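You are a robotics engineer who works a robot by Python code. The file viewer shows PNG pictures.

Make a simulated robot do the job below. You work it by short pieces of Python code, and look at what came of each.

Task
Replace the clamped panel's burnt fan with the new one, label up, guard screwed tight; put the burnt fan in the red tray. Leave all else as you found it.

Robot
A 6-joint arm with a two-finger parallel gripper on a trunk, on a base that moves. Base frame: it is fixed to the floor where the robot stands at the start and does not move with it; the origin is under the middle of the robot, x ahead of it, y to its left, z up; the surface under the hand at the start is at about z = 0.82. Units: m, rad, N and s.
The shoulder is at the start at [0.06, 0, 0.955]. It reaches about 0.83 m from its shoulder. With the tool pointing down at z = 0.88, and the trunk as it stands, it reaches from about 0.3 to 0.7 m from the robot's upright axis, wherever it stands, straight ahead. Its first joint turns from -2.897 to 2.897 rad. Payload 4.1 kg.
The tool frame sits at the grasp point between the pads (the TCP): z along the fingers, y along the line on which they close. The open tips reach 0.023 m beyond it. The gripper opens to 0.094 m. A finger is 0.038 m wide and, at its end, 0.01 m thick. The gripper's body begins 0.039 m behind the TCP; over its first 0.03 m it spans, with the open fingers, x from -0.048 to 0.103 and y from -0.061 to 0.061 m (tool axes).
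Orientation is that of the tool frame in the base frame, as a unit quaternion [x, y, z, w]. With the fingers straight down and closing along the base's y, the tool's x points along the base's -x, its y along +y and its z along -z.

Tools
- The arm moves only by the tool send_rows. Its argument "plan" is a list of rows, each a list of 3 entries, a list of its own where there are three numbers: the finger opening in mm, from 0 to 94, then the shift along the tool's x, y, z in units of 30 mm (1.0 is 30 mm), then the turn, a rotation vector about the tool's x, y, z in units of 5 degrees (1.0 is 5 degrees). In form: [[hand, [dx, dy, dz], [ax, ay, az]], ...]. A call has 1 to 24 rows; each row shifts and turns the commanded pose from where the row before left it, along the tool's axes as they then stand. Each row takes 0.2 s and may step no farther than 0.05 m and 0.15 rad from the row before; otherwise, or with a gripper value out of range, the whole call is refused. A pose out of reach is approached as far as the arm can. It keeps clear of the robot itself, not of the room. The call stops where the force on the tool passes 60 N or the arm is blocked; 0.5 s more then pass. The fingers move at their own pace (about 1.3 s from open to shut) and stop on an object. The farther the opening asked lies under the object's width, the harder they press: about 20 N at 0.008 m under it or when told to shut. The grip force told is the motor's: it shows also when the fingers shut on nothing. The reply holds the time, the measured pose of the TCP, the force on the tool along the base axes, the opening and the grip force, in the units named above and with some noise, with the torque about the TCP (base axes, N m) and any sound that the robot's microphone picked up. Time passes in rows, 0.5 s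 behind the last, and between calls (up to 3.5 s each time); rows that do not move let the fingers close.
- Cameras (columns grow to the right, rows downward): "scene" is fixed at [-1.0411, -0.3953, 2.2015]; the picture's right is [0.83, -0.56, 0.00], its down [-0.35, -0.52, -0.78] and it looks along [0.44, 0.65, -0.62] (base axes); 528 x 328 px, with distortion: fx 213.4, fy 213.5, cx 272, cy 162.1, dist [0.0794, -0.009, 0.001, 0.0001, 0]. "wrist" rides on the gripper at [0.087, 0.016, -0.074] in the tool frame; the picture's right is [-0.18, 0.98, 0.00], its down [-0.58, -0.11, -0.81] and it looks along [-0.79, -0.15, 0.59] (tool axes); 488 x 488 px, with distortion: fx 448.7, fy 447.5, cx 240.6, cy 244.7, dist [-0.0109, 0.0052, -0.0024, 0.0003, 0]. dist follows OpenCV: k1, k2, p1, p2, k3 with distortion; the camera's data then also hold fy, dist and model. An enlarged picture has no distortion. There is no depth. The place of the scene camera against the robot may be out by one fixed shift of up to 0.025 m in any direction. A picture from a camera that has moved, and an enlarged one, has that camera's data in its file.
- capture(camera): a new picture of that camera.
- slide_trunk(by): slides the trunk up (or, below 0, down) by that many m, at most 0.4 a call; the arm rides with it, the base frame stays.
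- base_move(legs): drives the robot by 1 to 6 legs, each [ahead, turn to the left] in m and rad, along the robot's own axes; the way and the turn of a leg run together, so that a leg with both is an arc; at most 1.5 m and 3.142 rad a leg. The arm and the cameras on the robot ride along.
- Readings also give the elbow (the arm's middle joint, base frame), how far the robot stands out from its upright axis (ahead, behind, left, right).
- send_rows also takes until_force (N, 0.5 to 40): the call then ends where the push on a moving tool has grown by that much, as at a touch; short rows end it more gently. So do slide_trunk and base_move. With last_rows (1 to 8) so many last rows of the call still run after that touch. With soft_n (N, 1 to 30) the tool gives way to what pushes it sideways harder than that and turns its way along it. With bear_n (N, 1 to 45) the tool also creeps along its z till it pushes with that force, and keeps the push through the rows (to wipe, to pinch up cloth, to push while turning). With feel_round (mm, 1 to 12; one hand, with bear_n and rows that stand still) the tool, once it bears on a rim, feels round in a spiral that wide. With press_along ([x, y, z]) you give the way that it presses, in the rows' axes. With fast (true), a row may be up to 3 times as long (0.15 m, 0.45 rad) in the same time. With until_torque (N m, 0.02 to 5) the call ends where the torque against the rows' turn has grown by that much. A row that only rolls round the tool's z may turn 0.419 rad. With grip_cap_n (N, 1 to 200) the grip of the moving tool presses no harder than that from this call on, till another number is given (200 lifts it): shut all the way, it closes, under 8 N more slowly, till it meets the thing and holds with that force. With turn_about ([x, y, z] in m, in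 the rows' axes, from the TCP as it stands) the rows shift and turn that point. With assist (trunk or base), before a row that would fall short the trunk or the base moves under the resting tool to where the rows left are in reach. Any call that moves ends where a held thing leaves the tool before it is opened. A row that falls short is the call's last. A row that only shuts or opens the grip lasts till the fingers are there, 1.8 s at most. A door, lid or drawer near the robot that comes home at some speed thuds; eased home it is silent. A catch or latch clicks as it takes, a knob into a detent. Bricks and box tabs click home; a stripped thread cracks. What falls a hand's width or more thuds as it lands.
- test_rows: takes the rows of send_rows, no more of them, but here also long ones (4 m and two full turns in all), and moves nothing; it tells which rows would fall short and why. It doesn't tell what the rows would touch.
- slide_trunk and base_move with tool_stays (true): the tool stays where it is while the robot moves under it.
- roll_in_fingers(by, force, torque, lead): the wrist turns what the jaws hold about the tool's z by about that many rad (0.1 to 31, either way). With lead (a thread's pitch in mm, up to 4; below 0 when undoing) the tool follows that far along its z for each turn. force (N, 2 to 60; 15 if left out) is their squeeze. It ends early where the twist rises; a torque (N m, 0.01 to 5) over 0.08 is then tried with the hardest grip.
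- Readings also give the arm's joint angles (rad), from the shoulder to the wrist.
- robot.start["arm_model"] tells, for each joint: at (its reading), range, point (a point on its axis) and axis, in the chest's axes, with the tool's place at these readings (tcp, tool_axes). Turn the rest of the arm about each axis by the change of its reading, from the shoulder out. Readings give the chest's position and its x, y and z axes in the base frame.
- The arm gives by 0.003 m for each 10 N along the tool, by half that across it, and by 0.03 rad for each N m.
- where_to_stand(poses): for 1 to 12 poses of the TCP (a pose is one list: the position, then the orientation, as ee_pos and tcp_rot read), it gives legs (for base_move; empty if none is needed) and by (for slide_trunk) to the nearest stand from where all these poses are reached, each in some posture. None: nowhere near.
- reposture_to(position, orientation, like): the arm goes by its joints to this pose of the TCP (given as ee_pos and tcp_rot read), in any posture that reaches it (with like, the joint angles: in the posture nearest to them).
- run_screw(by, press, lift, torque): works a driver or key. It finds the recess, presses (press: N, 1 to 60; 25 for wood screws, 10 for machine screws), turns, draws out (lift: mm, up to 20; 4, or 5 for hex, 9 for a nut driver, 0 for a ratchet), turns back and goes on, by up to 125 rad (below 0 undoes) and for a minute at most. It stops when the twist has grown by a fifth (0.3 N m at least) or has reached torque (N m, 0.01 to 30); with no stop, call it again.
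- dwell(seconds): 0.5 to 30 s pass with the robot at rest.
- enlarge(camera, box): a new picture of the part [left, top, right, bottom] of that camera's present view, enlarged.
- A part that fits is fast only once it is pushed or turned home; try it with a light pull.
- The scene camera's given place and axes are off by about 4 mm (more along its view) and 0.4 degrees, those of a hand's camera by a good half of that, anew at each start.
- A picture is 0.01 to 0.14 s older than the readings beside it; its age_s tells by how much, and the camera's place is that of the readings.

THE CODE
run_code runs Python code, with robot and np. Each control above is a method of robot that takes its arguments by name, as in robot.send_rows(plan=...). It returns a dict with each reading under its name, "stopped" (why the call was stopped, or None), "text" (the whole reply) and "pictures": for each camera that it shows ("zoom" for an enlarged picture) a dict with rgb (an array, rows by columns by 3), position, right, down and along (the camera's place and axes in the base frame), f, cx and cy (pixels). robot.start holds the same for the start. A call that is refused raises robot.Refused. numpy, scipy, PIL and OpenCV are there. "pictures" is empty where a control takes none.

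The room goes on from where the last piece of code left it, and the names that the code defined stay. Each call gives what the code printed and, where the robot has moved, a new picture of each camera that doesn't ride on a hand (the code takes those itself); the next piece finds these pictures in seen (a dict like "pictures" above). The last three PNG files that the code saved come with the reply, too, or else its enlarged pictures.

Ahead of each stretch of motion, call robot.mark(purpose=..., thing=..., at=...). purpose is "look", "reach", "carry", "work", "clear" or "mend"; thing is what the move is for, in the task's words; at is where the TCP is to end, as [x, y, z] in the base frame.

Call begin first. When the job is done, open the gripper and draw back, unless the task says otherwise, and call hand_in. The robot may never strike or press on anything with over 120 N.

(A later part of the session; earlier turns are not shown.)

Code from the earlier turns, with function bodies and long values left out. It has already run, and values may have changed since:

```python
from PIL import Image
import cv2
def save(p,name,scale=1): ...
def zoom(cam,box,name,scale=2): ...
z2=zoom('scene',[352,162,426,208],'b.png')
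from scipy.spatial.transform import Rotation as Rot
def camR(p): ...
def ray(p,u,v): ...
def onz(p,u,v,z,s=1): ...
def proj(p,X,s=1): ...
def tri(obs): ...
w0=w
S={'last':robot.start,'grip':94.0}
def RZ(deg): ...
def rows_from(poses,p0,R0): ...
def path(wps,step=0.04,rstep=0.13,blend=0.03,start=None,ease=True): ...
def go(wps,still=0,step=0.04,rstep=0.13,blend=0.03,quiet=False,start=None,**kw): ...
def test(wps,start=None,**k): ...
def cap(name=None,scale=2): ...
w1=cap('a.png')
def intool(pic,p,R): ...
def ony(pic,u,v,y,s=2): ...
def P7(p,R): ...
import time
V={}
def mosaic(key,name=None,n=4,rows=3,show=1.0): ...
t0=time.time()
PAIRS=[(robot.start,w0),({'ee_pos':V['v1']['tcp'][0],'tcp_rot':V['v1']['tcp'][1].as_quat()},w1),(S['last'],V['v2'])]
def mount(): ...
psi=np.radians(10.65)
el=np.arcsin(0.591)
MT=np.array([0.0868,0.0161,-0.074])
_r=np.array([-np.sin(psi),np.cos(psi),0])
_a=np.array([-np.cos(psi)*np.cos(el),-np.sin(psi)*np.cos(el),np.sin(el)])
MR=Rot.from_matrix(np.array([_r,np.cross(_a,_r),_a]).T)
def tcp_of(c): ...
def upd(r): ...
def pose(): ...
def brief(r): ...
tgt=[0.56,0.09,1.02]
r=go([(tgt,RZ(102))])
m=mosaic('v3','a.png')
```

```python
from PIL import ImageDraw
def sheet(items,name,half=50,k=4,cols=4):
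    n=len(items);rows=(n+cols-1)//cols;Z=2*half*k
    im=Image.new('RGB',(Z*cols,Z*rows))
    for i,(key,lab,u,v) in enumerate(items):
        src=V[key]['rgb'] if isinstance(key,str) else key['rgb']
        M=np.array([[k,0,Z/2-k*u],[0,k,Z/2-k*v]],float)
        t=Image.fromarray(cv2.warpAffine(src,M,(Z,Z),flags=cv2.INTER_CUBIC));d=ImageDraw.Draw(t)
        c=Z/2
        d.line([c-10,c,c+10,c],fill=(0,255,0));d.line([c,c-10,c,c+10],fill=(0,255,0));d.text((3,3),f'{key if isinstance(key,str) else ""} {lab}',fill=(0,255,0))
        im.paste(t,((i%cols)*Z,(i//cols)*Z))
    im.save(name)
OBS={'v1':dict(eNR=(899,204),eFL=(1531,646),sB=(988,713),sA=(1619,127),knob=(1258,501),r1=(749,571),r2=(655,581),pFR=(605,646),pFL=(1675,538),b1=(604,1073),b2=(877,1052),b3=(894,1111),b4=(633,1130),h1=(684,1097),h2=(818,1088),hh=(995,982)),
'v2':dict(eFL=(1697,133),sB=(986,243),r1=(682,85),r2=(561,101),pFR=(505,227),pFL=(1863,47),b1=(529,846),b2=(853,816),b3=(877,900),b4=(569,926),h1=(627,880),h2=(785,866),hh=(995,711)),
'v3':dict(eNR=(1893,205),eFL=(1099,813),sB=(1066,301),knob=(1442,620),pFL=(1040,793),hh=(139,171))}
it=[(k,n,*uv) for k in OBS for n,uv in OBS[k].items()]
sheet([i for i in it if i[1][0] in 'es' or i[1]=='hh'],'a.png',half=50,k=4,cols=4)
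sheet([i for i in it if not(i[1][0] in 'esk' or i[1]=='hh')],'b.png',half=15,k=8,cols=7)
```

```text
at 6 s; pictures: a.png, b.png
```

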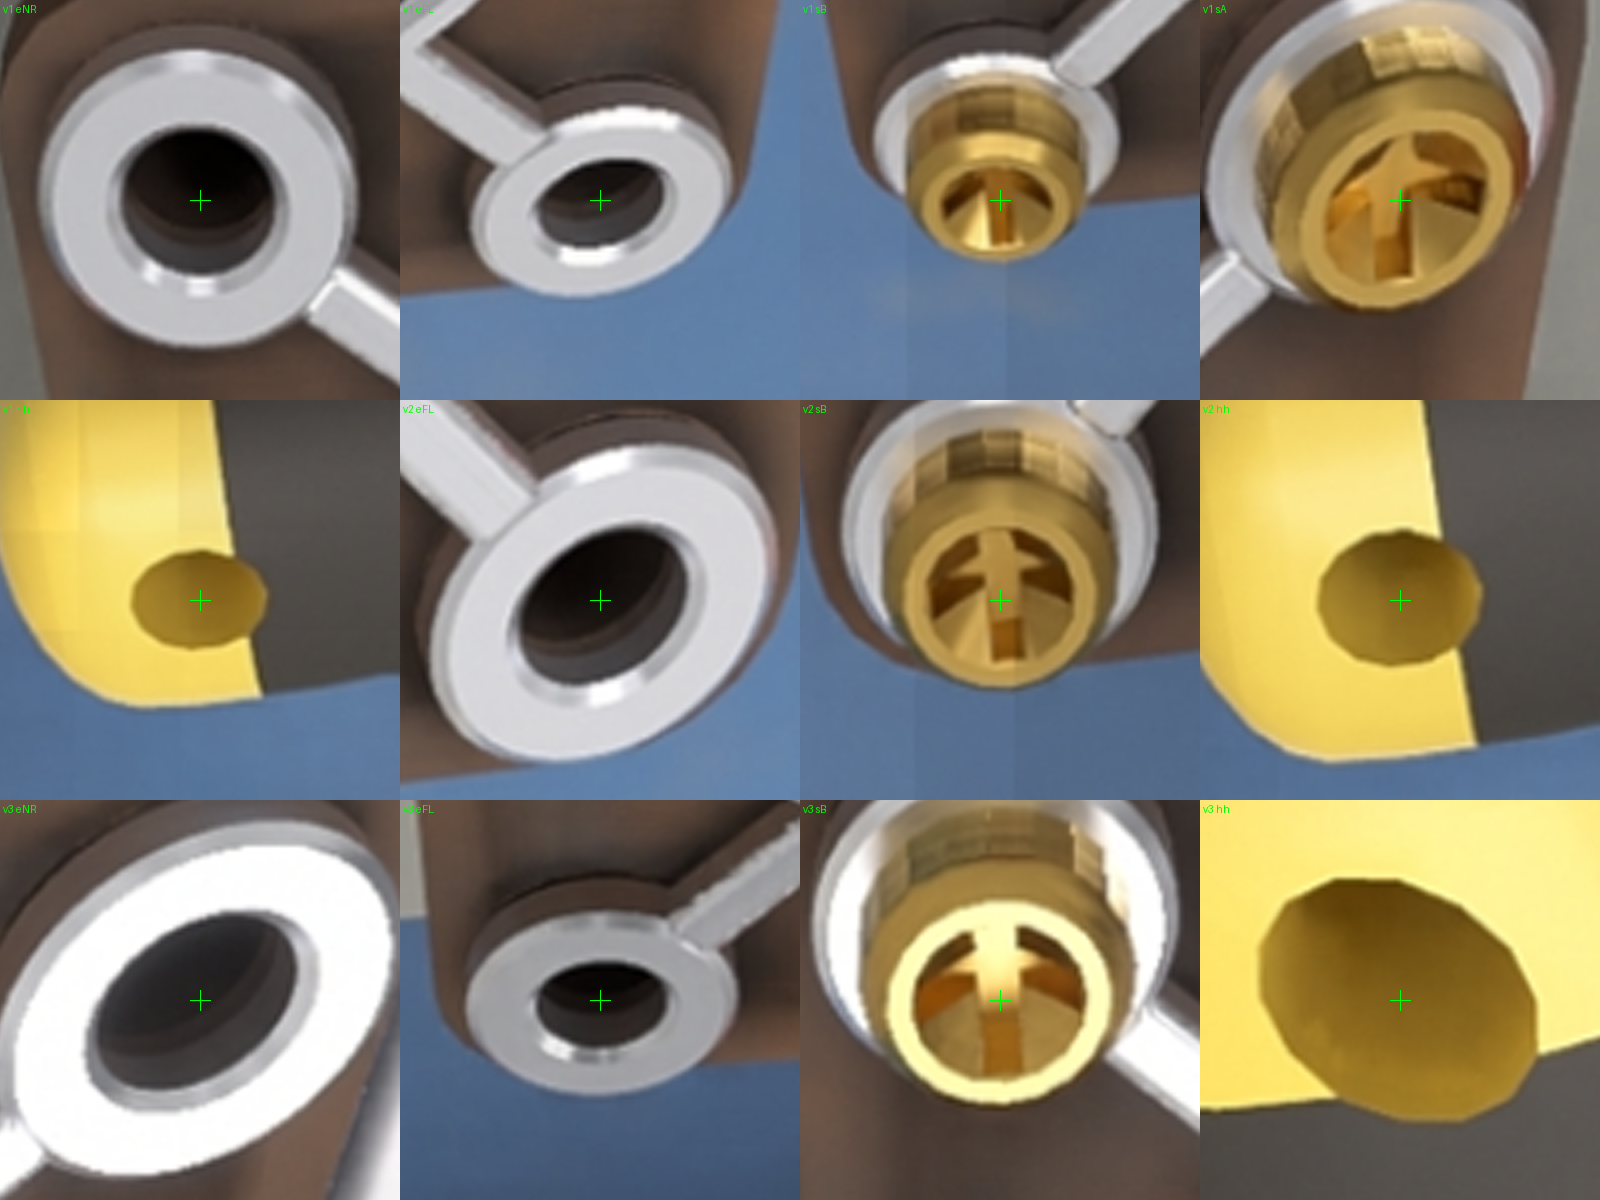

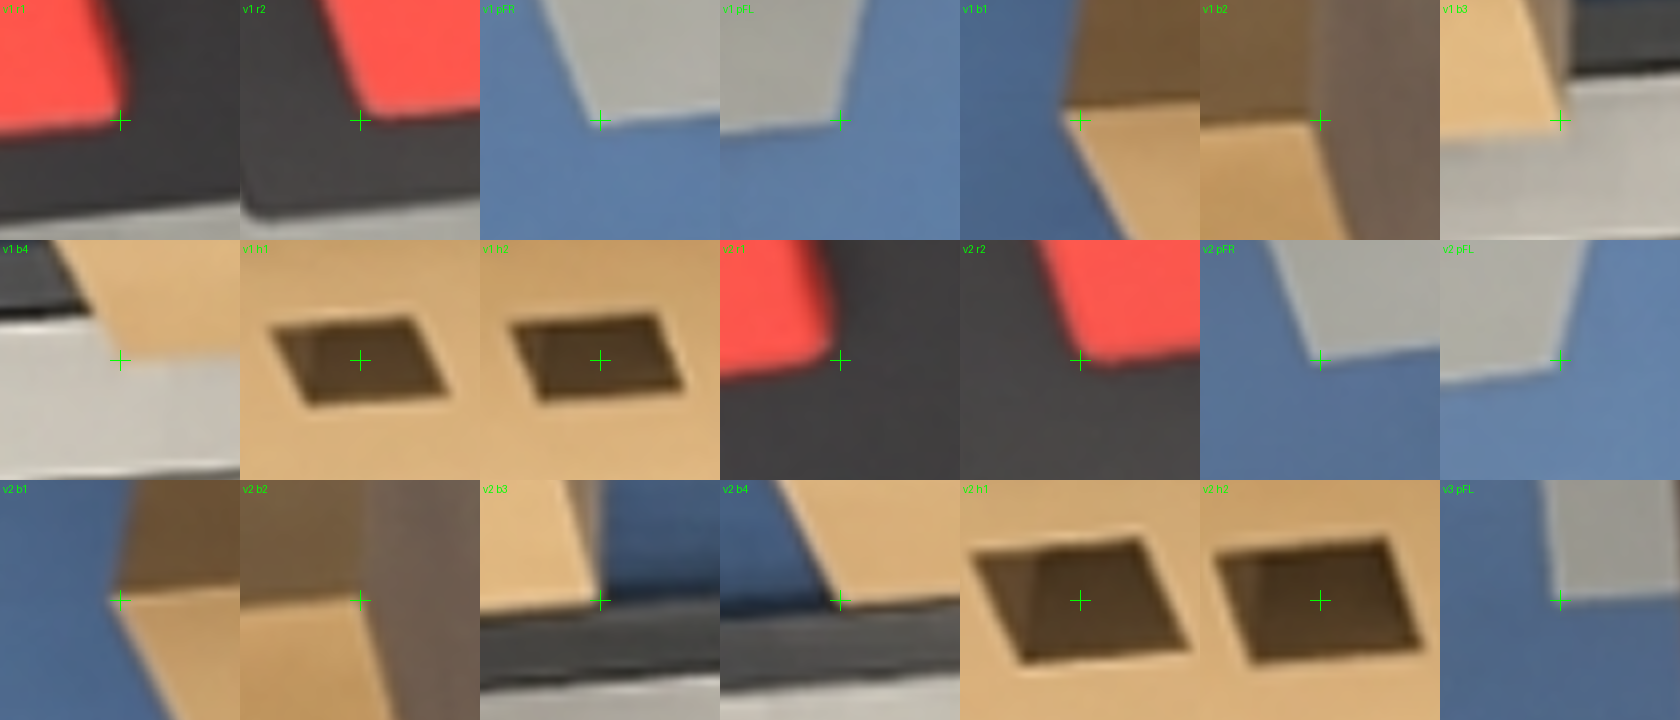

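```python
from scipy.optimize import least_squares
OBS['v1'].update(eNR=(899,205.3),eFL=(1530.8,648),sB=(988,714.3),sA=(1620.3,128.7),b1=(602,1071.7),b2=(876,1052.3),b3=(894.3,1112.7),pFR=(604,647),r2=(656,581),h2=(817.5,1087.8),r1=(750,571.4))
OBS['v2'].update(eFL=(1697.5,135.7),sB=(986,242.3),r1=(681.5,85),b1=(528,845.5),pFR=(504.3,227.3),pFL=(1862.5,47.8))
OBS['v3'].update(eNR=(1893.3,207),eFL=(1099.5,814.8),sB=(1066,301.3),hh=(138.5,171),pFL=(1039.5,793))
OBS['v1'].update(blk=(1658,860.5)); OBS['v3'].update(blk=(523,855))
CAL={'t':np.zeros(3),'r':np.zeros(3)}   # corrections of the camera in the tool frame
def fix(c,t=None,r=None,dv=None):
    t=CAL['t'] if t is None else t; r=CAL['r'] if r is None else r
    p,R=tcp_of(c)
    if dv is not None: p=p+dv[:3]; R=Rot.from_rotvec(dv[3:])*R
    M=(R*Rot.from_rotvec(r)*MR).as_matrix(); q=dict(c); q.update(position=p+R.apply(MT+t),right=M[:,0],down=M[:,1],along=M[:,2]); return q
def toolcam(c,t=None,r=None):
    t=CAL['t'] if t is None else t; r=CAL['r'] if r is None else r
    M=(Rot.from_rotvec(r)*MR).as_matrix(); q=dict(c); q.update(position=MT+t,right=M[:,0],down=M[:,1],along=M[:,2]); return q
def pj(c,X):
    d=(np.array(X)-c['position'])@np.array([c['right'],c['down'],c['along']]).T
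    return np.stack([c['f']*d[...,0]/d[...,2]+c['cx'],c['f']*d[...,1]/d[...,2]+c['cy']],-1)
def bundle(sp=0.0003,sr=0.0007,extra=None,verbose=True):
    keys=list(OBS); names=sorted({n for k in keys for n in OBS[k] if sum(n in OBS[j] for j in keys)>=2})
    X0=[tri([(V[k],*OBS[k][n],1) for k in keys if n in OBS[k]])[0] for n in names]
    def res(x):
        t,r=x[:3],x[3:6]; dv=x[6:6+6*len(keys)].reshape(-1,6); X=dict(zip(names,x[6+6*len(keys):].reshape(-1,3))); o=[]
        for k,d in zip(keys,dv):
            c=fix(V[k],t,r,d)
            for n,uv in OBS[k].items():
                if n in X: o+=list((pj(c,X[n])-uv)/(2.5 if n in('knob','blk','hh') else 0.8))
        S['nobs']=len(o)
        o+=list(t/0.0025)+list(r/0.004)+list((dv[:,:3]/sp).ravel())+list((dv[:,3:]/sr).ravel())
        if extra: o+=list(extra(t,r,X))
        return np.array(o)
    s=least_squares(res,np.r_[np.zeros(6+6*len(keys)),np.ravel(X0)],x_scale=1e-3)
    cov=np.linalg.inv(s.jac.T@s.jac); sd=np.sqrt(np.diag(cov))
    X=dict(zip(names,s.x[6+6*len(keys):].reshape(-1,3)))
    if verbose:
        print('t mm',s.x[:3]*1e3,'+-',sd[:3]*1e3,'r mrad',s.x[3:6]*1e3,'+-',sd[3:6]*1e3,'rms',np.sqrt(np.mean(s.fun[:S['nobs']]**2)),'cost',2*s.cost)
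        for k,d in zip(keys,s.x[6:6+6*len(keys)].reshape(-1,6)): print('  ',k,(d*1e3).round(2))
    return s.x[:3],s.x[3:6],X
def flat(t,r,X):
    o=[(X['eNR'][2]-X['eFL'][2])/0.0002,(X['pFR'][2]-X['pFL'][2])/0.0002]
    return o
t,r,X=bundle(1e-5,1e-5,flat)
t,r,X=bundle(extra=flat)
for n in X: print(n,X[n])
print(np.linalg.norm(X['eNR']-X['eFL'])/2**.5)
print(mount())
```

```text
t mm [ 2.7367 -1.795   0.1343] +- [0.3222 0.345  2.4993] r mrad [ 1.2354 -0.6171 11.0864] +- [1.1721 1.3898 0.7027] rms 0.32909106715281544 cost 17.35202240303705
   v1 [ 0. -0.  0. -0. -0. -0.]
   v2 [-0.  0. -0.  0.  0.  0.]
   v3 [ 0. -0. -0. -0. -0.  0.]
t mm [ 1.5721 -2.7246  0.0549] +- [0.9466 0.6771 2.4997] r mrad [1.9728 0.9115 4.9267] +- [1.5487 1.722  3.0128] rms 0.2249703661442899 cost 9.491371238198912
   v1 [ 0.05 -0.21  0.15 -0.25 -0.34 -0.34]
   v2 [-0.08  0.2  -0.1   0.27  0.31  0.17]
   v3 [ 0.03  0.01 -0.05 -0.04 -0.07  0.04]
b1 [0.7265 0.0257 0.8499]
b2 [0.7158 0.1053 0.8505]
b3 [0.7469 0.1093 0.8511]
b4 [0.7577 0.0298 0.8504]
blk [0.6569 0.3122 0.8305]
eFL [0.535  0.2404 0.88  ]
eNR [0.4444 0.1234 0.88  ]
h1 [0.7393 0.0477 0.8503]
h2 [0.7338 0.0874 0.8507]
hh [0.6769 0.1387 0.8545]
knob [0.4898 0.1819 0.8928]
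pFL [0.5426 0.2793 0.8393]
pFR [0.5718 0.0518 0.8393]
r1 [0.5417 0.0882 0.8494]
r2 [0.5441 0.0685 0.8495]
sB [0.5484 0.1367 0.8839]
0.10466036427484554
(array([ 0.087 ,  0.0158, -0.0741]), Rotation.from_matrix(array([[-0.1841, -0.5814, -0.7925],
                            [ 0.9829, -0.1087, -0.1486],
                            [ 0.0003, -0.8063,  0.5915]])), array([0.0005, 0.0009, 0.0004]))
at 6 s; pictures: none, as the robot has not moved
```

```python
CAL['t'],CAL['r'],X=bundle(0.0001,0.0003,flat)
def F(k): return fix(V[k])
def plane(c,a,b):
    o,d1=ray(c,*a);_,d2=ray(c,*b);n=np.cross(d1,d2);n/=np.linalg.norm(n);return n,n@o
pl=[plane(F('v1'),(1326,906),(1658,860.5)),plane(F('v2'),(1395,619),(1706,578)),plane(F('v3'),(391,598),(523,855))]
N=np.array([p[0] for p in pl]);ax=np.linalg.svd(N)[2][-1];ax*=np.sign(ax[1])
p0=np.linalg.lstsq(np.r_[N,[ax]],np.r_[[p[1] for p in pl],ax@X['blk']],rcond=None)[0]
def online(c,uv,p0,ax):
    o,d=ray(c,*uv);s=np.linalg.lstsq(np.array([ax,-d]).T,o-p0,rcond=None)[0];return p0+s[0]*ax,np.linalg.norm(p0+s[0]*ax-o-s[1]*d)
tip0,e=online(F('v3'),(541,892),p0,ax);butt0,e2=online(F('v2'),(932,672),p0,ax);neck0,e3=online(F('v2'),(1395,619),p0,ax)
print('axis',ax,np.degrees(np.arctan2(ax[1],ax[0])),np.degrees(np.arcsin(ax[2])),'tip',tip0,e,'butt',butt0,e2,'neck',neck0,'len',np.linalg.norm(tip0-butt0))
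for uv in [(995,596),(1015,747),(1170,573),(1185,722),(1274,574),(1287,691),(1352,559),(1360,686)]:
    q,e=online(F('v2'),uv,p0,ax); print(uv,round((q-butt0)@ax,4),round(e,4))
for uv in [(15,95),(264,100),(55,190),(393,440),(262,505)]:
    q,e=online(F('v3'),uv,p0,ax); print(uv,round((q-butt0)@ax,4),round(e,4))
print('block foot',tri([(F('v1'),613,994,1),(F('v2'),544,762,1)]),tri([(F('v1'),880,974,1),(F('v2'),858,731,1)]))
tc=toolcam(V['v3'])
print([ony(tc,*a,-0.048,1) for a in [(263,541),(481,886),(395,1310)]],[ony(tc,*a,0.048,1) for a in [(1760,306),(1678,738),(1817,1189)]])
print('sA',onz(F('v1'),*OBS['v1']['sA'],X['sB'][2]))
ax0=ax.copy()
```

```text
t mm [ 2.3485 -2.1101  0.1136] +- [0.5245 0.4581 2.4994] r mrad [ 1.4593 -0.0387  9.0732] +- [1.2604 1.4978 1.7287] rms 0.27798935610357023 cost 14.522368025525664
   v1 [ 0.01 -0.05  0.05 -0.11 -0.14 -0.17]
   v2 [-0.01  0.05 -0.04  0.12  0.11  0.11]
   v3 [ 0.    0.   -0.01 -0.03 -0.02  0.01]
axis [-0.1143  0.9911 -0.0683] 96.58151100875331 -3.9189846829655632 tip [0.6566 0.3266 0.8291] 0.0002461598009029529 butt [0.68   0.1243 0.843 ] 0.00272753350152611 neck [0.6682 0.2262 0.836 ] len 0.204117002723957
(995, 596) 0.0162 0.0172
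(1015, 747) 0.0162 0.0163
(1170, 573) 0.0551 0.0167
(1185, 722) 0.0545 0.0161
(1274, 574) 0.0776 0.0132
(1287, 691) 0.0776 0.0124
(1352, 559) 0.0948 0.014
(1360, 686) 0.0937 0.0136
(15, 95) 0.003 0.0145
(264, 100) 0.0151 0.0162
(55, 190) 0.0166 0.0162
(393, 440) 0.0765 0.0126
(262, 505) 0.0784 0.0123
block foot (array([0.7278, 0.024 , 0.8204]), [0.00020143698407365613, 0.0002014369840736768]) (array([0.7159, 0.1046, 0.8223]), [0.00020452201720555158, 0.0002045220172056189])
[array([ 0.0197, -0.048 ,  0.0214]), array([-0.0167, -0.048 ,  0.0206]), array([-0.0169, -0.048 , -0.0178])] [array([0.0192, 0.048 , 0.021 ]), array([-0.019 ,  0.048 ,  0.0219]), array([-0.0201,  0.048 , -0.0167])]
sA [0.4311 0.2278 0.8833]
at 6 s; pictures: none, as the robot has not moved
```

```python
g0=butt0+0.018*ax0
robot.mark(purpose='reach',thing='screwdriver',at=[g0[0],g0[1],0.847])
r=go([([g0[0]-0.01,g0[1]-0.005,0.95],RZ(96.6),70),([g0[0],g0[1],0.895],RZ(96.6),56)])
m=mosaic('v4','a.png')
c=F('v4'); print(pj(c,[butt0,neck0,X['blk'],tip0,X['hh']]))
```

```text
t 8.0 pos [0.68   0.1419 0.8961] z [-0.0009  0.0063 -1.    ] yaw 96.29 F [-0.4, 0.5, 0.4] M [0.01, 0.01, 0.02] w 0.0561 gf 0.0 stop None
[[ 993.5479  177.0702]
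 [1149.0101  927.2409]
 [1212.1123 1215.6571]
 [1216.3456 1252.1625]
 [1044.0403  419.321 ]]
at 8 s; pictures: scene, a.png
```

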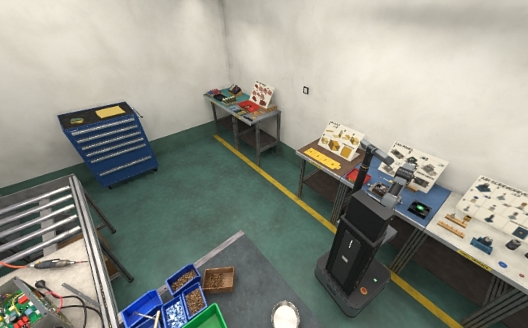

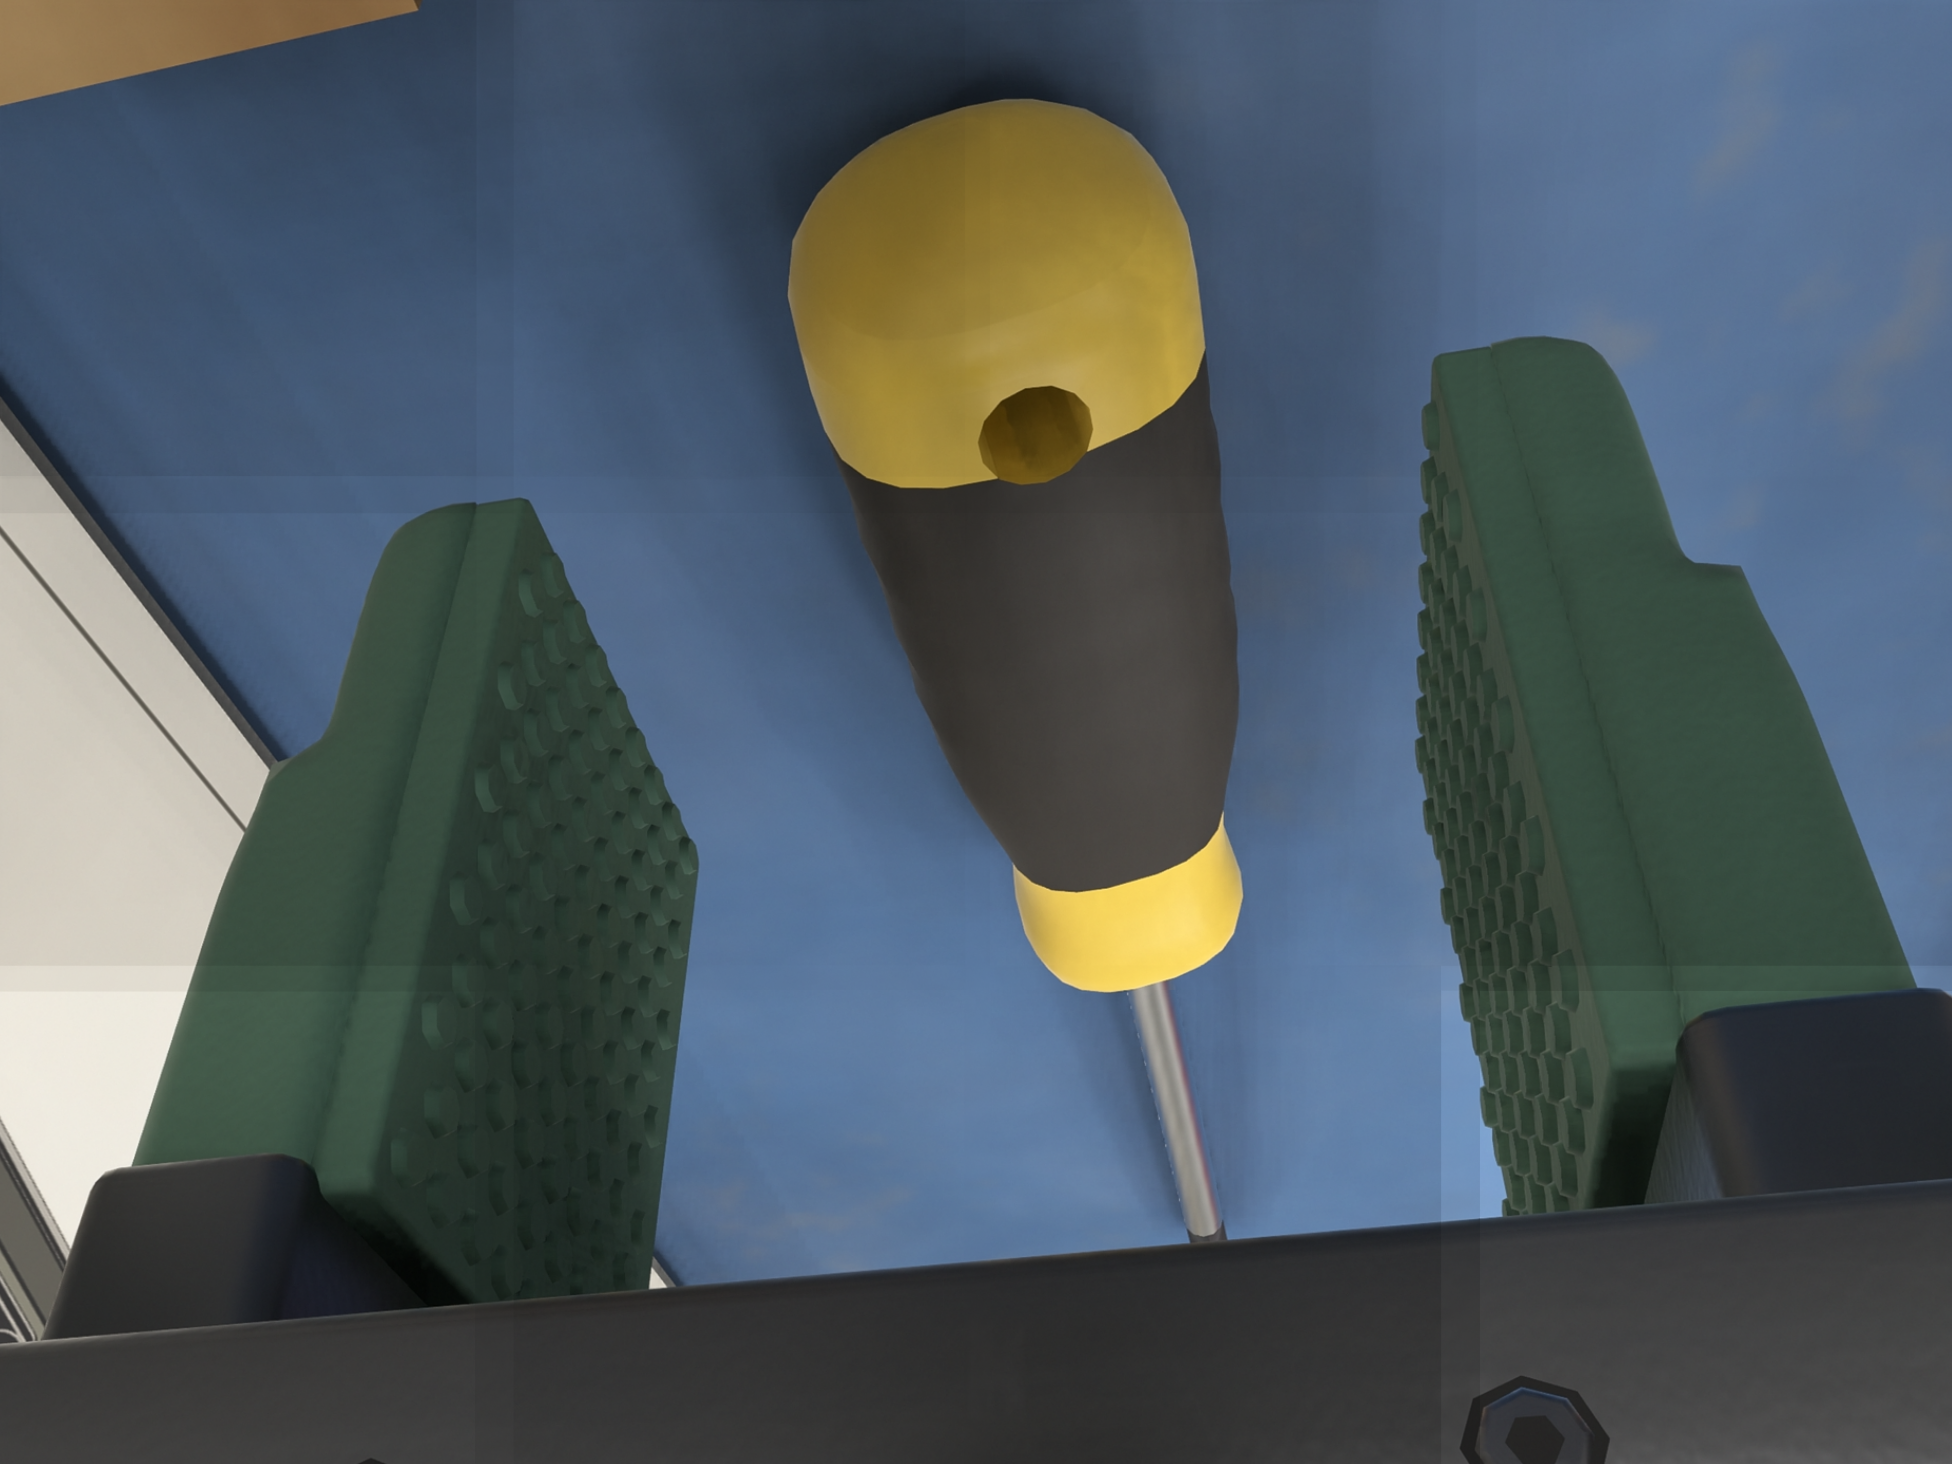

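```python
OBS['v4']=dict(hh=(1035.5,435),blk=(1205,1226),bf3=(419,10))
OBS['v2']['bf3']=(880,812); OBS['v1']['bf3']=(897,1035)
FING=[(0.094,-1,(210,544)),(0.094,1,(1824,293)),(0.0561,-1,(475,502)),(0.0561,1,(1490,345))]
def flat(t,r,X):
    o=[(X['eNR'][2]-X['eFL'][2])/0.0002,(X['pFR'][2]-X['pFL'][2])/0.0002,(X['b1'][2]-X['b3'][2])/0.0002,(X['b2'][2]-X['b4'][2])/0.0002,(np.linalg.norm(X['eNR']-X['eFL'])-0.105*2**.5)/0.0002]
    c=toolcam(V['v3'],t,r)
    # seam point: (x, s*(w/2+c), z), solved linearly
    A=[];b=[]
    for w_,s,uv in FING:
        o_,d=ray(c,*uv);M=np.eye(3)-np.outer(d,d);A.append(M@np.diag([1,s,1]));b.append(M@(o_-[0,s*w_/2,0]))
    A=np.vstack(A);b=np.hstack(b);q=np.linalg.lstsq(A,b,rcond=None)[0];S['seam']=q
    return o+list((A@q-b)/0.0001)
t,r,X=bundle(0.0001,0.0003,flat); print(S['seam'])
t,r,X=bundle(0.0003,0.001,flat); print(S['seam'])
for n in X: print(n,X[n])
print(mount())
for r_,c in PAIRS:
    p,R=tcp_of(c); print((p-r_['ee_pos'])*1e3,(R*Rot.from_quat(r_['tcp_rot']).inv()).as_rotvec()*1e3)
```

```text
t mm [ 0.7832 -2.1475  0.6177] +- [0.2962 0.1655 2.4921] r mrad [4.8453 5.9024 4.3167] +- [0.7854 0.8264 0.884 ] rms 1.4734055046093464 cost 232.3656820520518
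   v1 [ 0.02 -0.19  0.22 -0.29 -0.82 -0.41]
   v2 [-0.04  0.17 -0.2   0.46  0.76 -0.12]
   v3 [-0.07 -0.01 -0.03 -0.03  0.02  0.18]
   v4 [ 0.09  0.03  0.01 -0.09 -0.11  0.17]
[0.0193 0.0042 0.0213]
t mm [ 0.4596 -2.4293 -0.0306] +- [0.4667 0.2221 2.4975] r mrad [4.2233 7.4027 1.5198] +- [1.2422 1.2939 1.2339] rms 1.1403612771299194 cost 151.63530740641778
   v1 [-0.51 -0.47  0.3   0.17 -2.42 -0.85]
   v2 [ 0.34  0.26 -0.32  0.97  3.02 -1.68]
   v3 [-0.09  0.17  0.09  0.8  -0.29  0.35]
   v4 [ 0.26  0.04 -0.07 -0.72 -0.68  1.47]
[0.019  0.0042 0.0208]
b1 [0.7193 0.0282 0.8531]
b2 [0.7093 0.1062 0.8531]
b3 [0.7402 0.1103 0.8531]
b4 [0.7503 0.0322 0.8531]
bf3 [0.7197 0.1112 0.8408]
blk [0.6572 0.3138 0.8285]
eFL [0.5343 0.2407 0.8786]
eNR [0.444  0.1231 0.8788]
h1 [0.7321 0.0498 0.8532]
h2 [0.7269 0.0888 0.8533]
hh [0.6778 0.1404 0.8527]
knob [0.4892 0.1819 0.8917]
pFL [0.5417 0.2796 0.8375]
pFR [0.5715 0.0518 0.8376]
r1 [0.5406 0.0885 0.8492]
r2 [0.5429 0.0689 0.8495]
sB [0.5479 0.137  0.8827]
(array([ 0.0871,  0.0158, -0.0743]), Rotation.from_matrix(array([[-0.1838, -0.5812, -0.7927],
                            [ 0.983 , -0.109 , -0.1479],
                            [-0.0005, -0.8064,  0.5914]])), array([0.0005, 0.0008, 0.0005]))
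[ 0.3435 -0.6512 -0.3938] [-2.2665 -0.7975  1.0363]
[0.2977 0.1118 0.0841] [1.0307 0.8308 0.2637]
[-0.5134 -1.8571 -0.0114] [-1.6364  1.0816 -0.0431]
[-1.0132 -0.8005  0.5793] [-1.8405  1.6121  1.7795]
[-0.4788 -0.796   0.9476] [0.4653 3.3959 2.3194]
at 8 s; pictures: none, as the robot has not moved
```

```python
for k in ('v1','v2','v4'): OBS[k].pop('bf3')
OBS['v4']['b2']=(419,10)
t,r,X=bundle(0.0003,0.001,flat); print(S['seam'])
t,r,X=bundle(0.0001,0.0003,flat); print(S['seam'])
for n in X: print(n,X[n])
for k in OBS: print(k,{n:(pj(fix(V[k],t,r),X[n])-uv).round(1).tolist() for n,uv in OBS[k].items() if n in X})
```

```text
t mm [ 1.9214 -2.4703 -0.0215] +- [0.466  0.2233 2.4975] r mrad [3.9465 1.1619 1.3803] +- [1.2506 1.2792 1.238 ] rms 0.33966633799042595 cost 22.34655403418708
   v1 [-0.16 -0.44  0.2  -0.15 -0.65 -0.59]
   v2 [ 0.    0.21  0.03  0.79  0.21 -0.  ]
   v3 [ 0.34  0.34 -0.05 -0.09 -0.48 -0.38]
   v4 [-0.19 -0.11 -0.18 -0.42  0.08  0.27]
[0.0199 0.0042 0.0204]
t mm [ 2.6664 -2.2009  0.1619] +- [0.296  0.1656 2.4922] r mrad [ 4.4982 -1.2021  4.0362] +- [0.7876 0.8119 0.8819] rms 0.5378559125357864 cost 49.496042953730495
   v1 [-0.01 -0.21  0.05 -0.3  -0.17 -0.35]
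   v2 [0.   0.19 0.02 0.44 0.05 0.19]
   v3 [ 0.06  0.07 -0.01 -0.06 -0.08 -0.06]
   v4 [-0.05 -0.05 -0.05 -0.06  0.02  0.03]
[0.0204 0.0042 0.0204]
b1 [0.7267 0.0256 0.8506]
b2 [0.716  0.1053 0.851 ]
b3 [0.7484 0.1093 0.8506]
b4 [0.7581 0.0297 0.851 ]
blk [0.6577 0.3132 0.8306]
eFL [0.5349 0.2407 0.8795]
eNR [0.4442 0.1231 0.8795]
h1 [0.7401 0.0475 0.8506]
h2 [0.7347 0.0873 0.8508]
hh [0.6778 0.139  0.8541]
knob [0.4895 0.1819 0.8924]
pFL [0.5425 0.2795 0.839 ]
pFR [0.5722 0.0514 0.839 ]
r1 [0.5418 0.088  0.8492]
r2 [0.5441 0.0683 0.8494]
sB [0.5484 0.1366 0.8835]
v1 {'eNR': [-2.9, -0.0], 'eFL': [-1.3, 0.3], 'sB': [-2.6, 0.0], 'knob': [-1.6, 0.5], 'r1': [-1.5, 0.3], 'r2': [-1.8, 0.3], 'pFR': [-1.6, 0.2], 'pFL': [-1.8, 1.1], 'b1': [-1.9, 0.7], 'b2': [-1.5, 0.7], 'b3': [-1.1, 0.2], 'b4': [-1.6, 0.6], 'h1': [-1.7, 0.5], 'h2': [-1.4, 0.4], 'hh': [-1.0, 0.1], 'blk': [1.1, 4.4]}
v2 {'eFL': [2.4, 0.6], 'sB': [2.0, -0.4], 'r1': [1.8, -0.0], 'r2': [1.9, -0.1], 'pFR': [1.7, 0.0], 'pFL': [2.7, 0.1], 'b1': [1.8, -0.4], 'b2': [1.8, -0.1], 'b3': [1.1, 0.1], 'b4': [1.5, -0.3], 'h1': [1.6, -0.2], 'h2': [1.4, -0.1], 'hh': [2.3, -0.8]}
v3 {'eNR': [-1.2, 1.1], 'eFL': [-0.1, -0.9], 'sB': [-1.1, 0.9], 'knob': [-0.6, 0.1], 'pFL': [-0.0, -0.9], 'hh': [-2.9, 1.7], 'blk': [-2.1, 0.6]}
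v4 {'hh': [1.7, -1.8], 'blk': [2.6, -3.8], 'b2': [0.7, -1.3]}
at 8 s; pictures: none, as the robot has not moved
```

```python
flat0=flat
def flat(t,r,X):
    o=flat0(t,r,X); return o+[(S['seam'][2]-0.0222)/0.0005,(S['seam'][0]-0.019)/0.0006]
CAL['t'],CAL['r'],X=bundle(0.0003,0.001,flat)
g=[0.6782,0.1428,0.8465]
robot.mark(purpose='reach',thing='screwdriver',at=g)
rows,_=path([(g,RZ(96.6),46)],step=0.025)
rows+=[[0,[0,0,0],[0,0,0]]]*3
r=upd(robot.send_rows(plan=rows,grip_cap_n=2.5)); S['grip']=0; brief(r)
m=mosaic('v5','a.png',show=0.6)
```

```text
t mm [ 1.6511 -2.4292  1.4803] +- [0.3959 0.2214 0.6184] r mrad [3.942  1.4095 1.3193] +- [1.2521 1.2617 1.2376] rms 0.33472191592234957 cost 23.957807896687896
   v1 [-0.18 -0.43  0.2  -0.12 -0.66 -0.52]
   v2 [-0.05  0.23  0.02  0.82  0.3   0.05]
   v3 [ 0.42  0.33 -0.04 -0.04 -0.6  -0.45]
   v4 [-0.19 -0.14 -0.19 -0.4   0.09  0.23]
t 10.7 pos [0.6779 0.1424 0.8459] z [ 0.0007 -0.0046 -1.    ] yaw 96.48 F [-0.7, -0.3, 0.7] M [-0.03, 0.02, 0.01] w 0.0336 gf 2.2 stop None
   > mean force: [0.01, -0.35, 0.1]
at 11 s; pictures: scene, a.png
```

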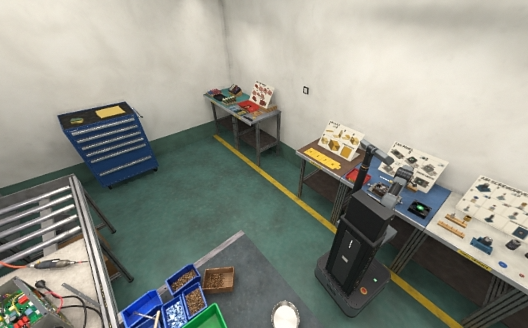

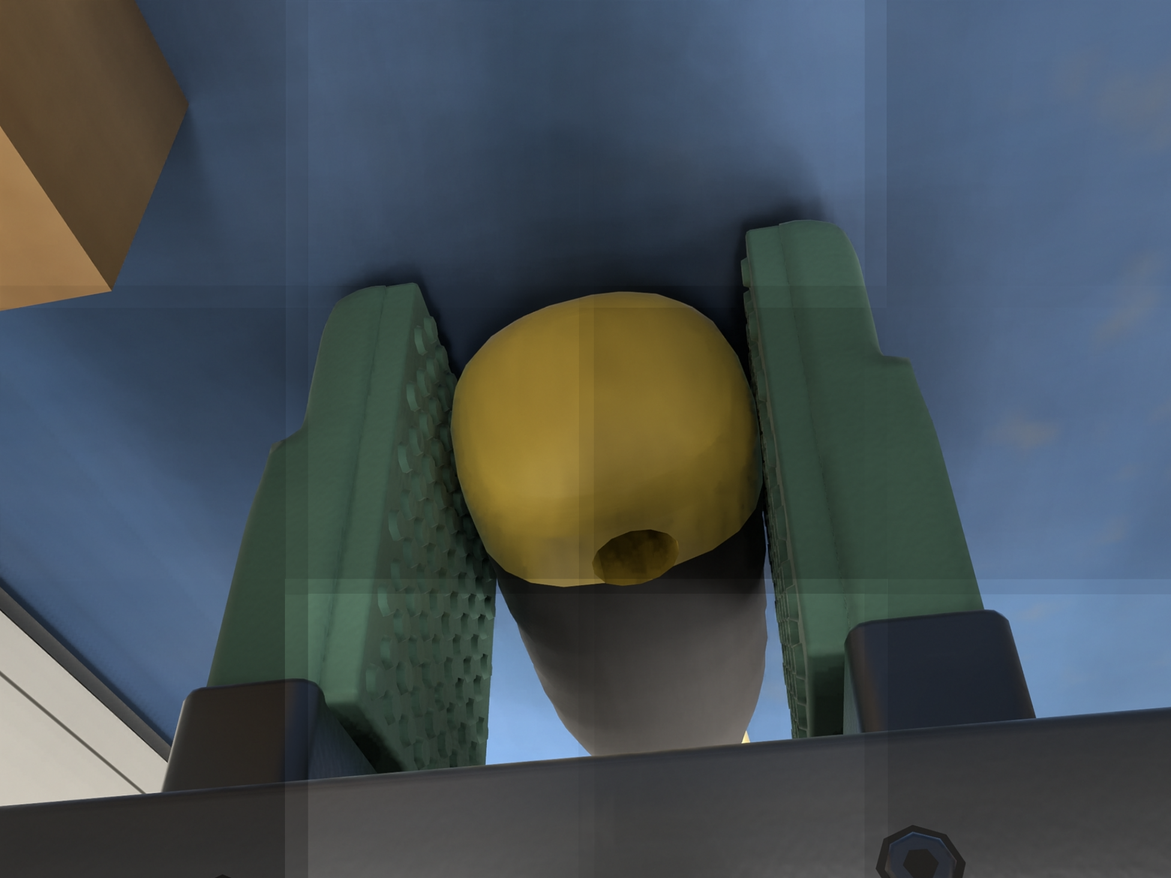

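```python
hd=np.array([np.cos(np.radians(96.6)),np.sin(np.radians(96.6)),0]); UP=np.array([0,0,1.])
T0=np.array([0.657,0.3262,0.821]); Larc=0.1855
def arc(beta,L=Larc,dz=0.006): 
    b=np.radians(beta); return T0-hd*L*np.cos(b)+UP*(L*np.sin(b)+dz)
print(arc(6),arc(25))
robot.mark(purpose='carry',thing='screwdriver',at=[float(x) for x in arc(90)])
r=go([(arc(b),RZ(96.6)) for b in (15,25)],step=0.018)
m=mosaic('v6','a.png',show=0.6)
z=zoom('scene',[352,152,426,198],'b.png')
```

```text
[0.6782 0.1429 0.8464] [0.6763 0.1592 0.9054]
t 12.1 pos [0.6757 0.1588 0.9061] z [-0.0004  0.0054 -1.    ] yaw 96.55 F [-0.3, -0.4, -0.6] M [-0.01, -0.03, 0.01] w 0.0331 gf 0.8 stop None
at 12 s; pictures: scene, a.png, b.png
```

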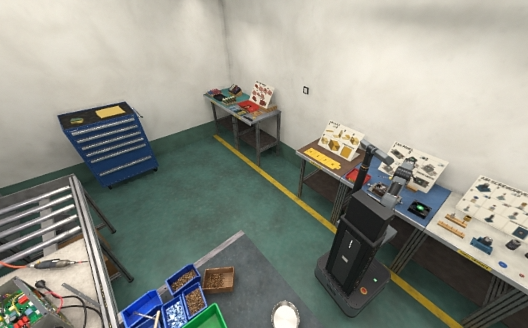

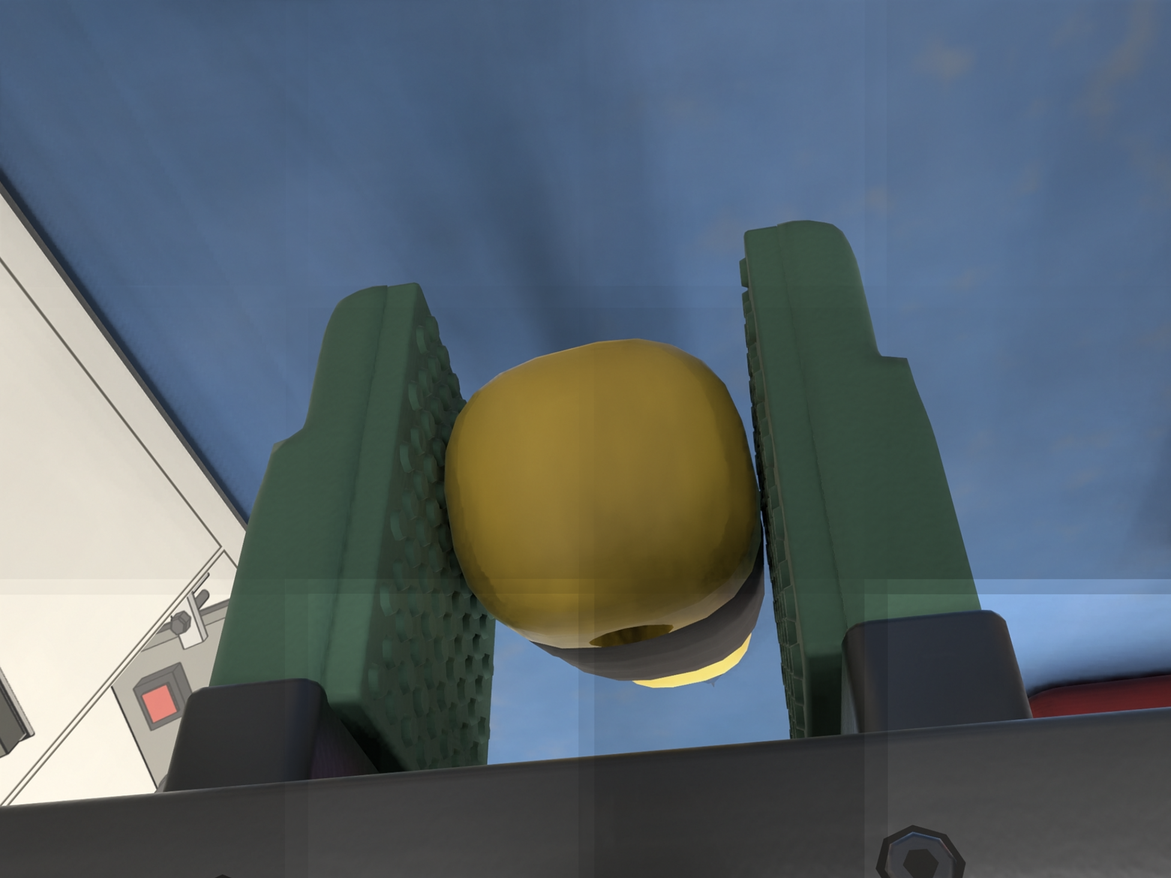

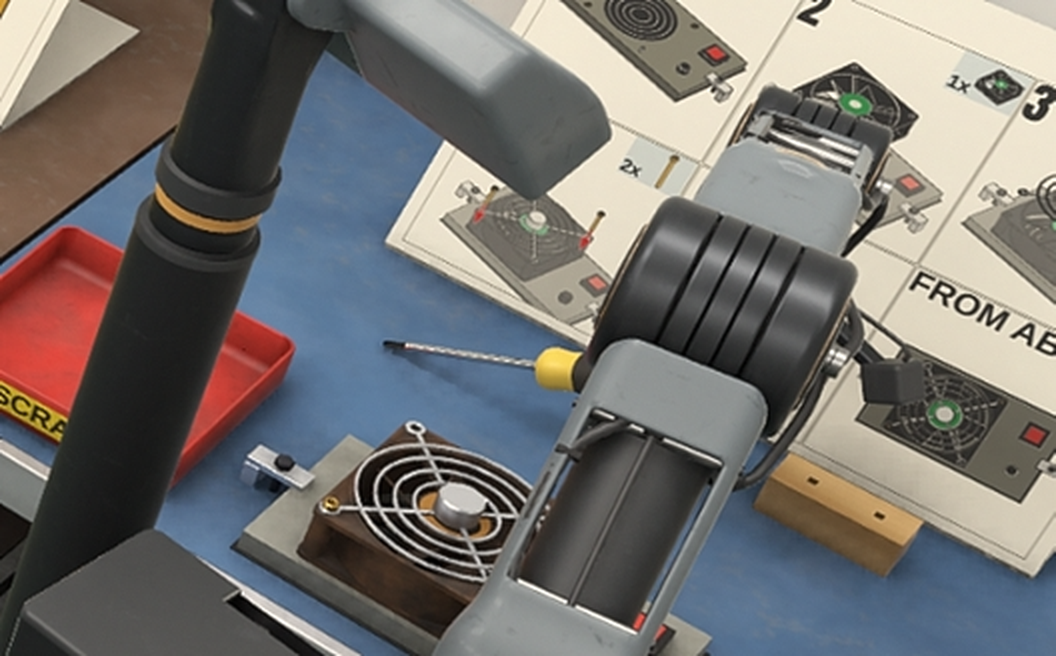

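```python
r=go([(arc(b),RZ(96.6)) for b in (33,42,51,60)],step=0.02,blend=0.005)
m=mosaic('v7','a.png',show=0.6)
z=zoom('scene',[352,152,426,198],'b.png')
print(pj(F('v7'),T0)*0.6)
```

```text
t 13.1 pos [0.6734 0.1889 0.9481] z [ 0.003  -0.0045 -1.    ] yaw 96.89 F [-1.0, -0.6, 0.7] M [-0.02, 0.0, 0.01] w 0.0251 gf 0.0 stop stopped in row 4: the held thing left the tool; the commanded pose is now the measured one
   > stopped in row 4: the held thing left the tool; the commanded pose is now the measured one
[684.4034 493.9235]
at 14 s; pictures: scene, a.png, b.png
```

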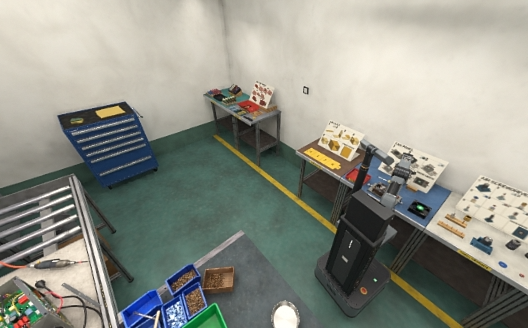

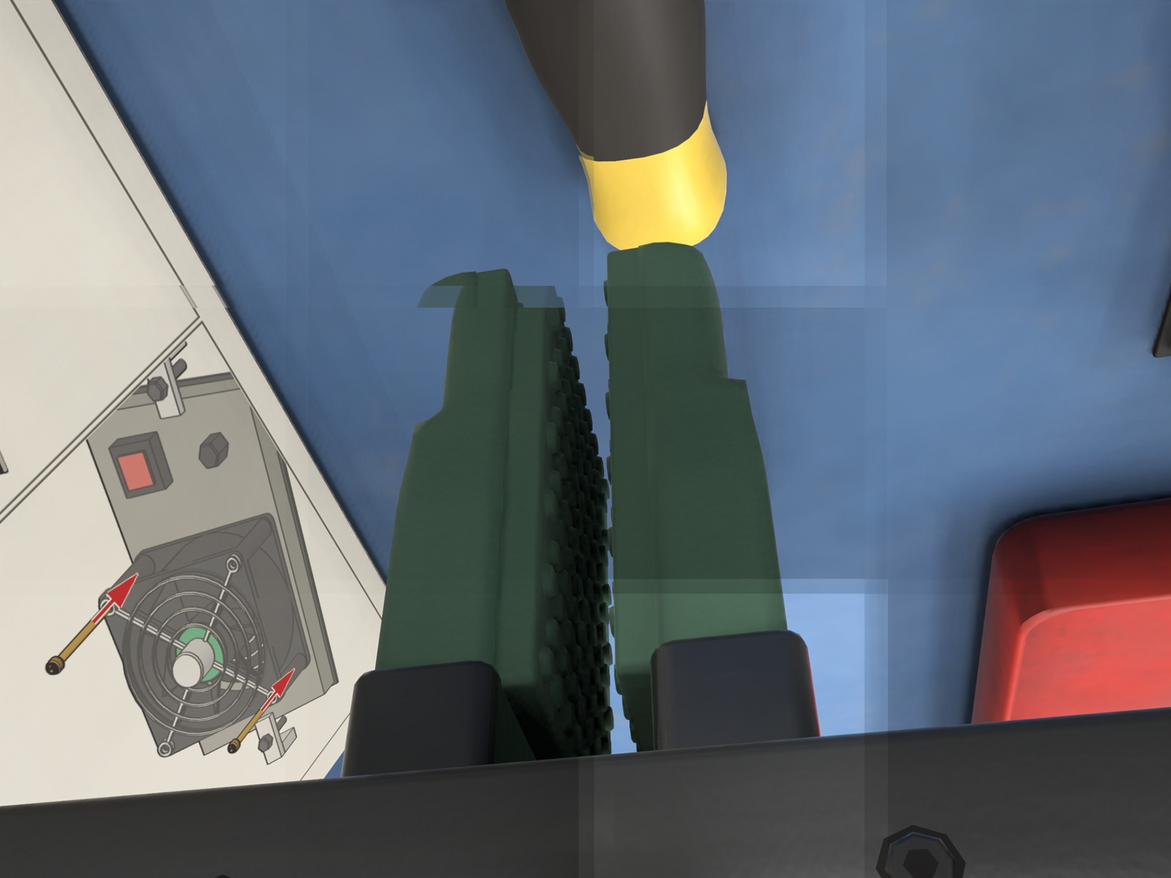

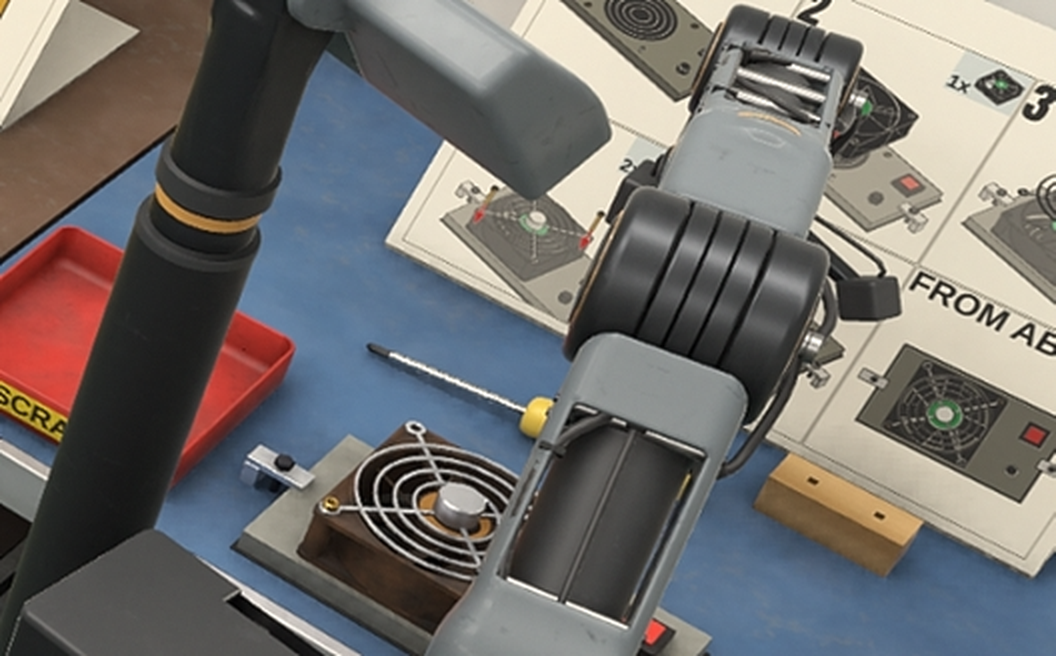

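```python
c=F('v7')
a=onz(c,579/0.6,150/0.6,0.836); b=onz(c,707/0.6,102/0.6,0.836); mid=(a+b)/2; print(a,b,mid,'was',butt0+0.0776*ax0)
print(onz(z,367,345,0.828,2)-onz(z2,388,199,0.828,2))
g1=mid-0.0596*hd
robot.mark(purpose='mend',thing='screwdriver',at=[g1[0],g1[1],0.8465])
S['grip']=56
rows,_=path([([g1[0],g1[1],0.897],RZ(96.6),56)],step=0.02)
r=upd(robot.send_rows(plan=rows,grip_cap_n=200)); brief(r)
m=mosaic('v8','a.png')
```

```text
[0.6787 0.2117 0.836 ] [0.6552 0.2039 0.836 ] [0.667  0.2078 0.836 ] was [0.6711 0.2012 0.8377]
[-0.0152  0.0047  0.    ]
t 15.8 pos [0.6734 0.15   0.898 ] z [ 0.0036 -0.0046 -1.    ] yaw 96.46 F [0.0, 0.6, 0.3] M [-0.05, -0.02, 0.0] w 0.0564 gf 0.1 stop None
at 16 s; pictures: scene, a.png
```

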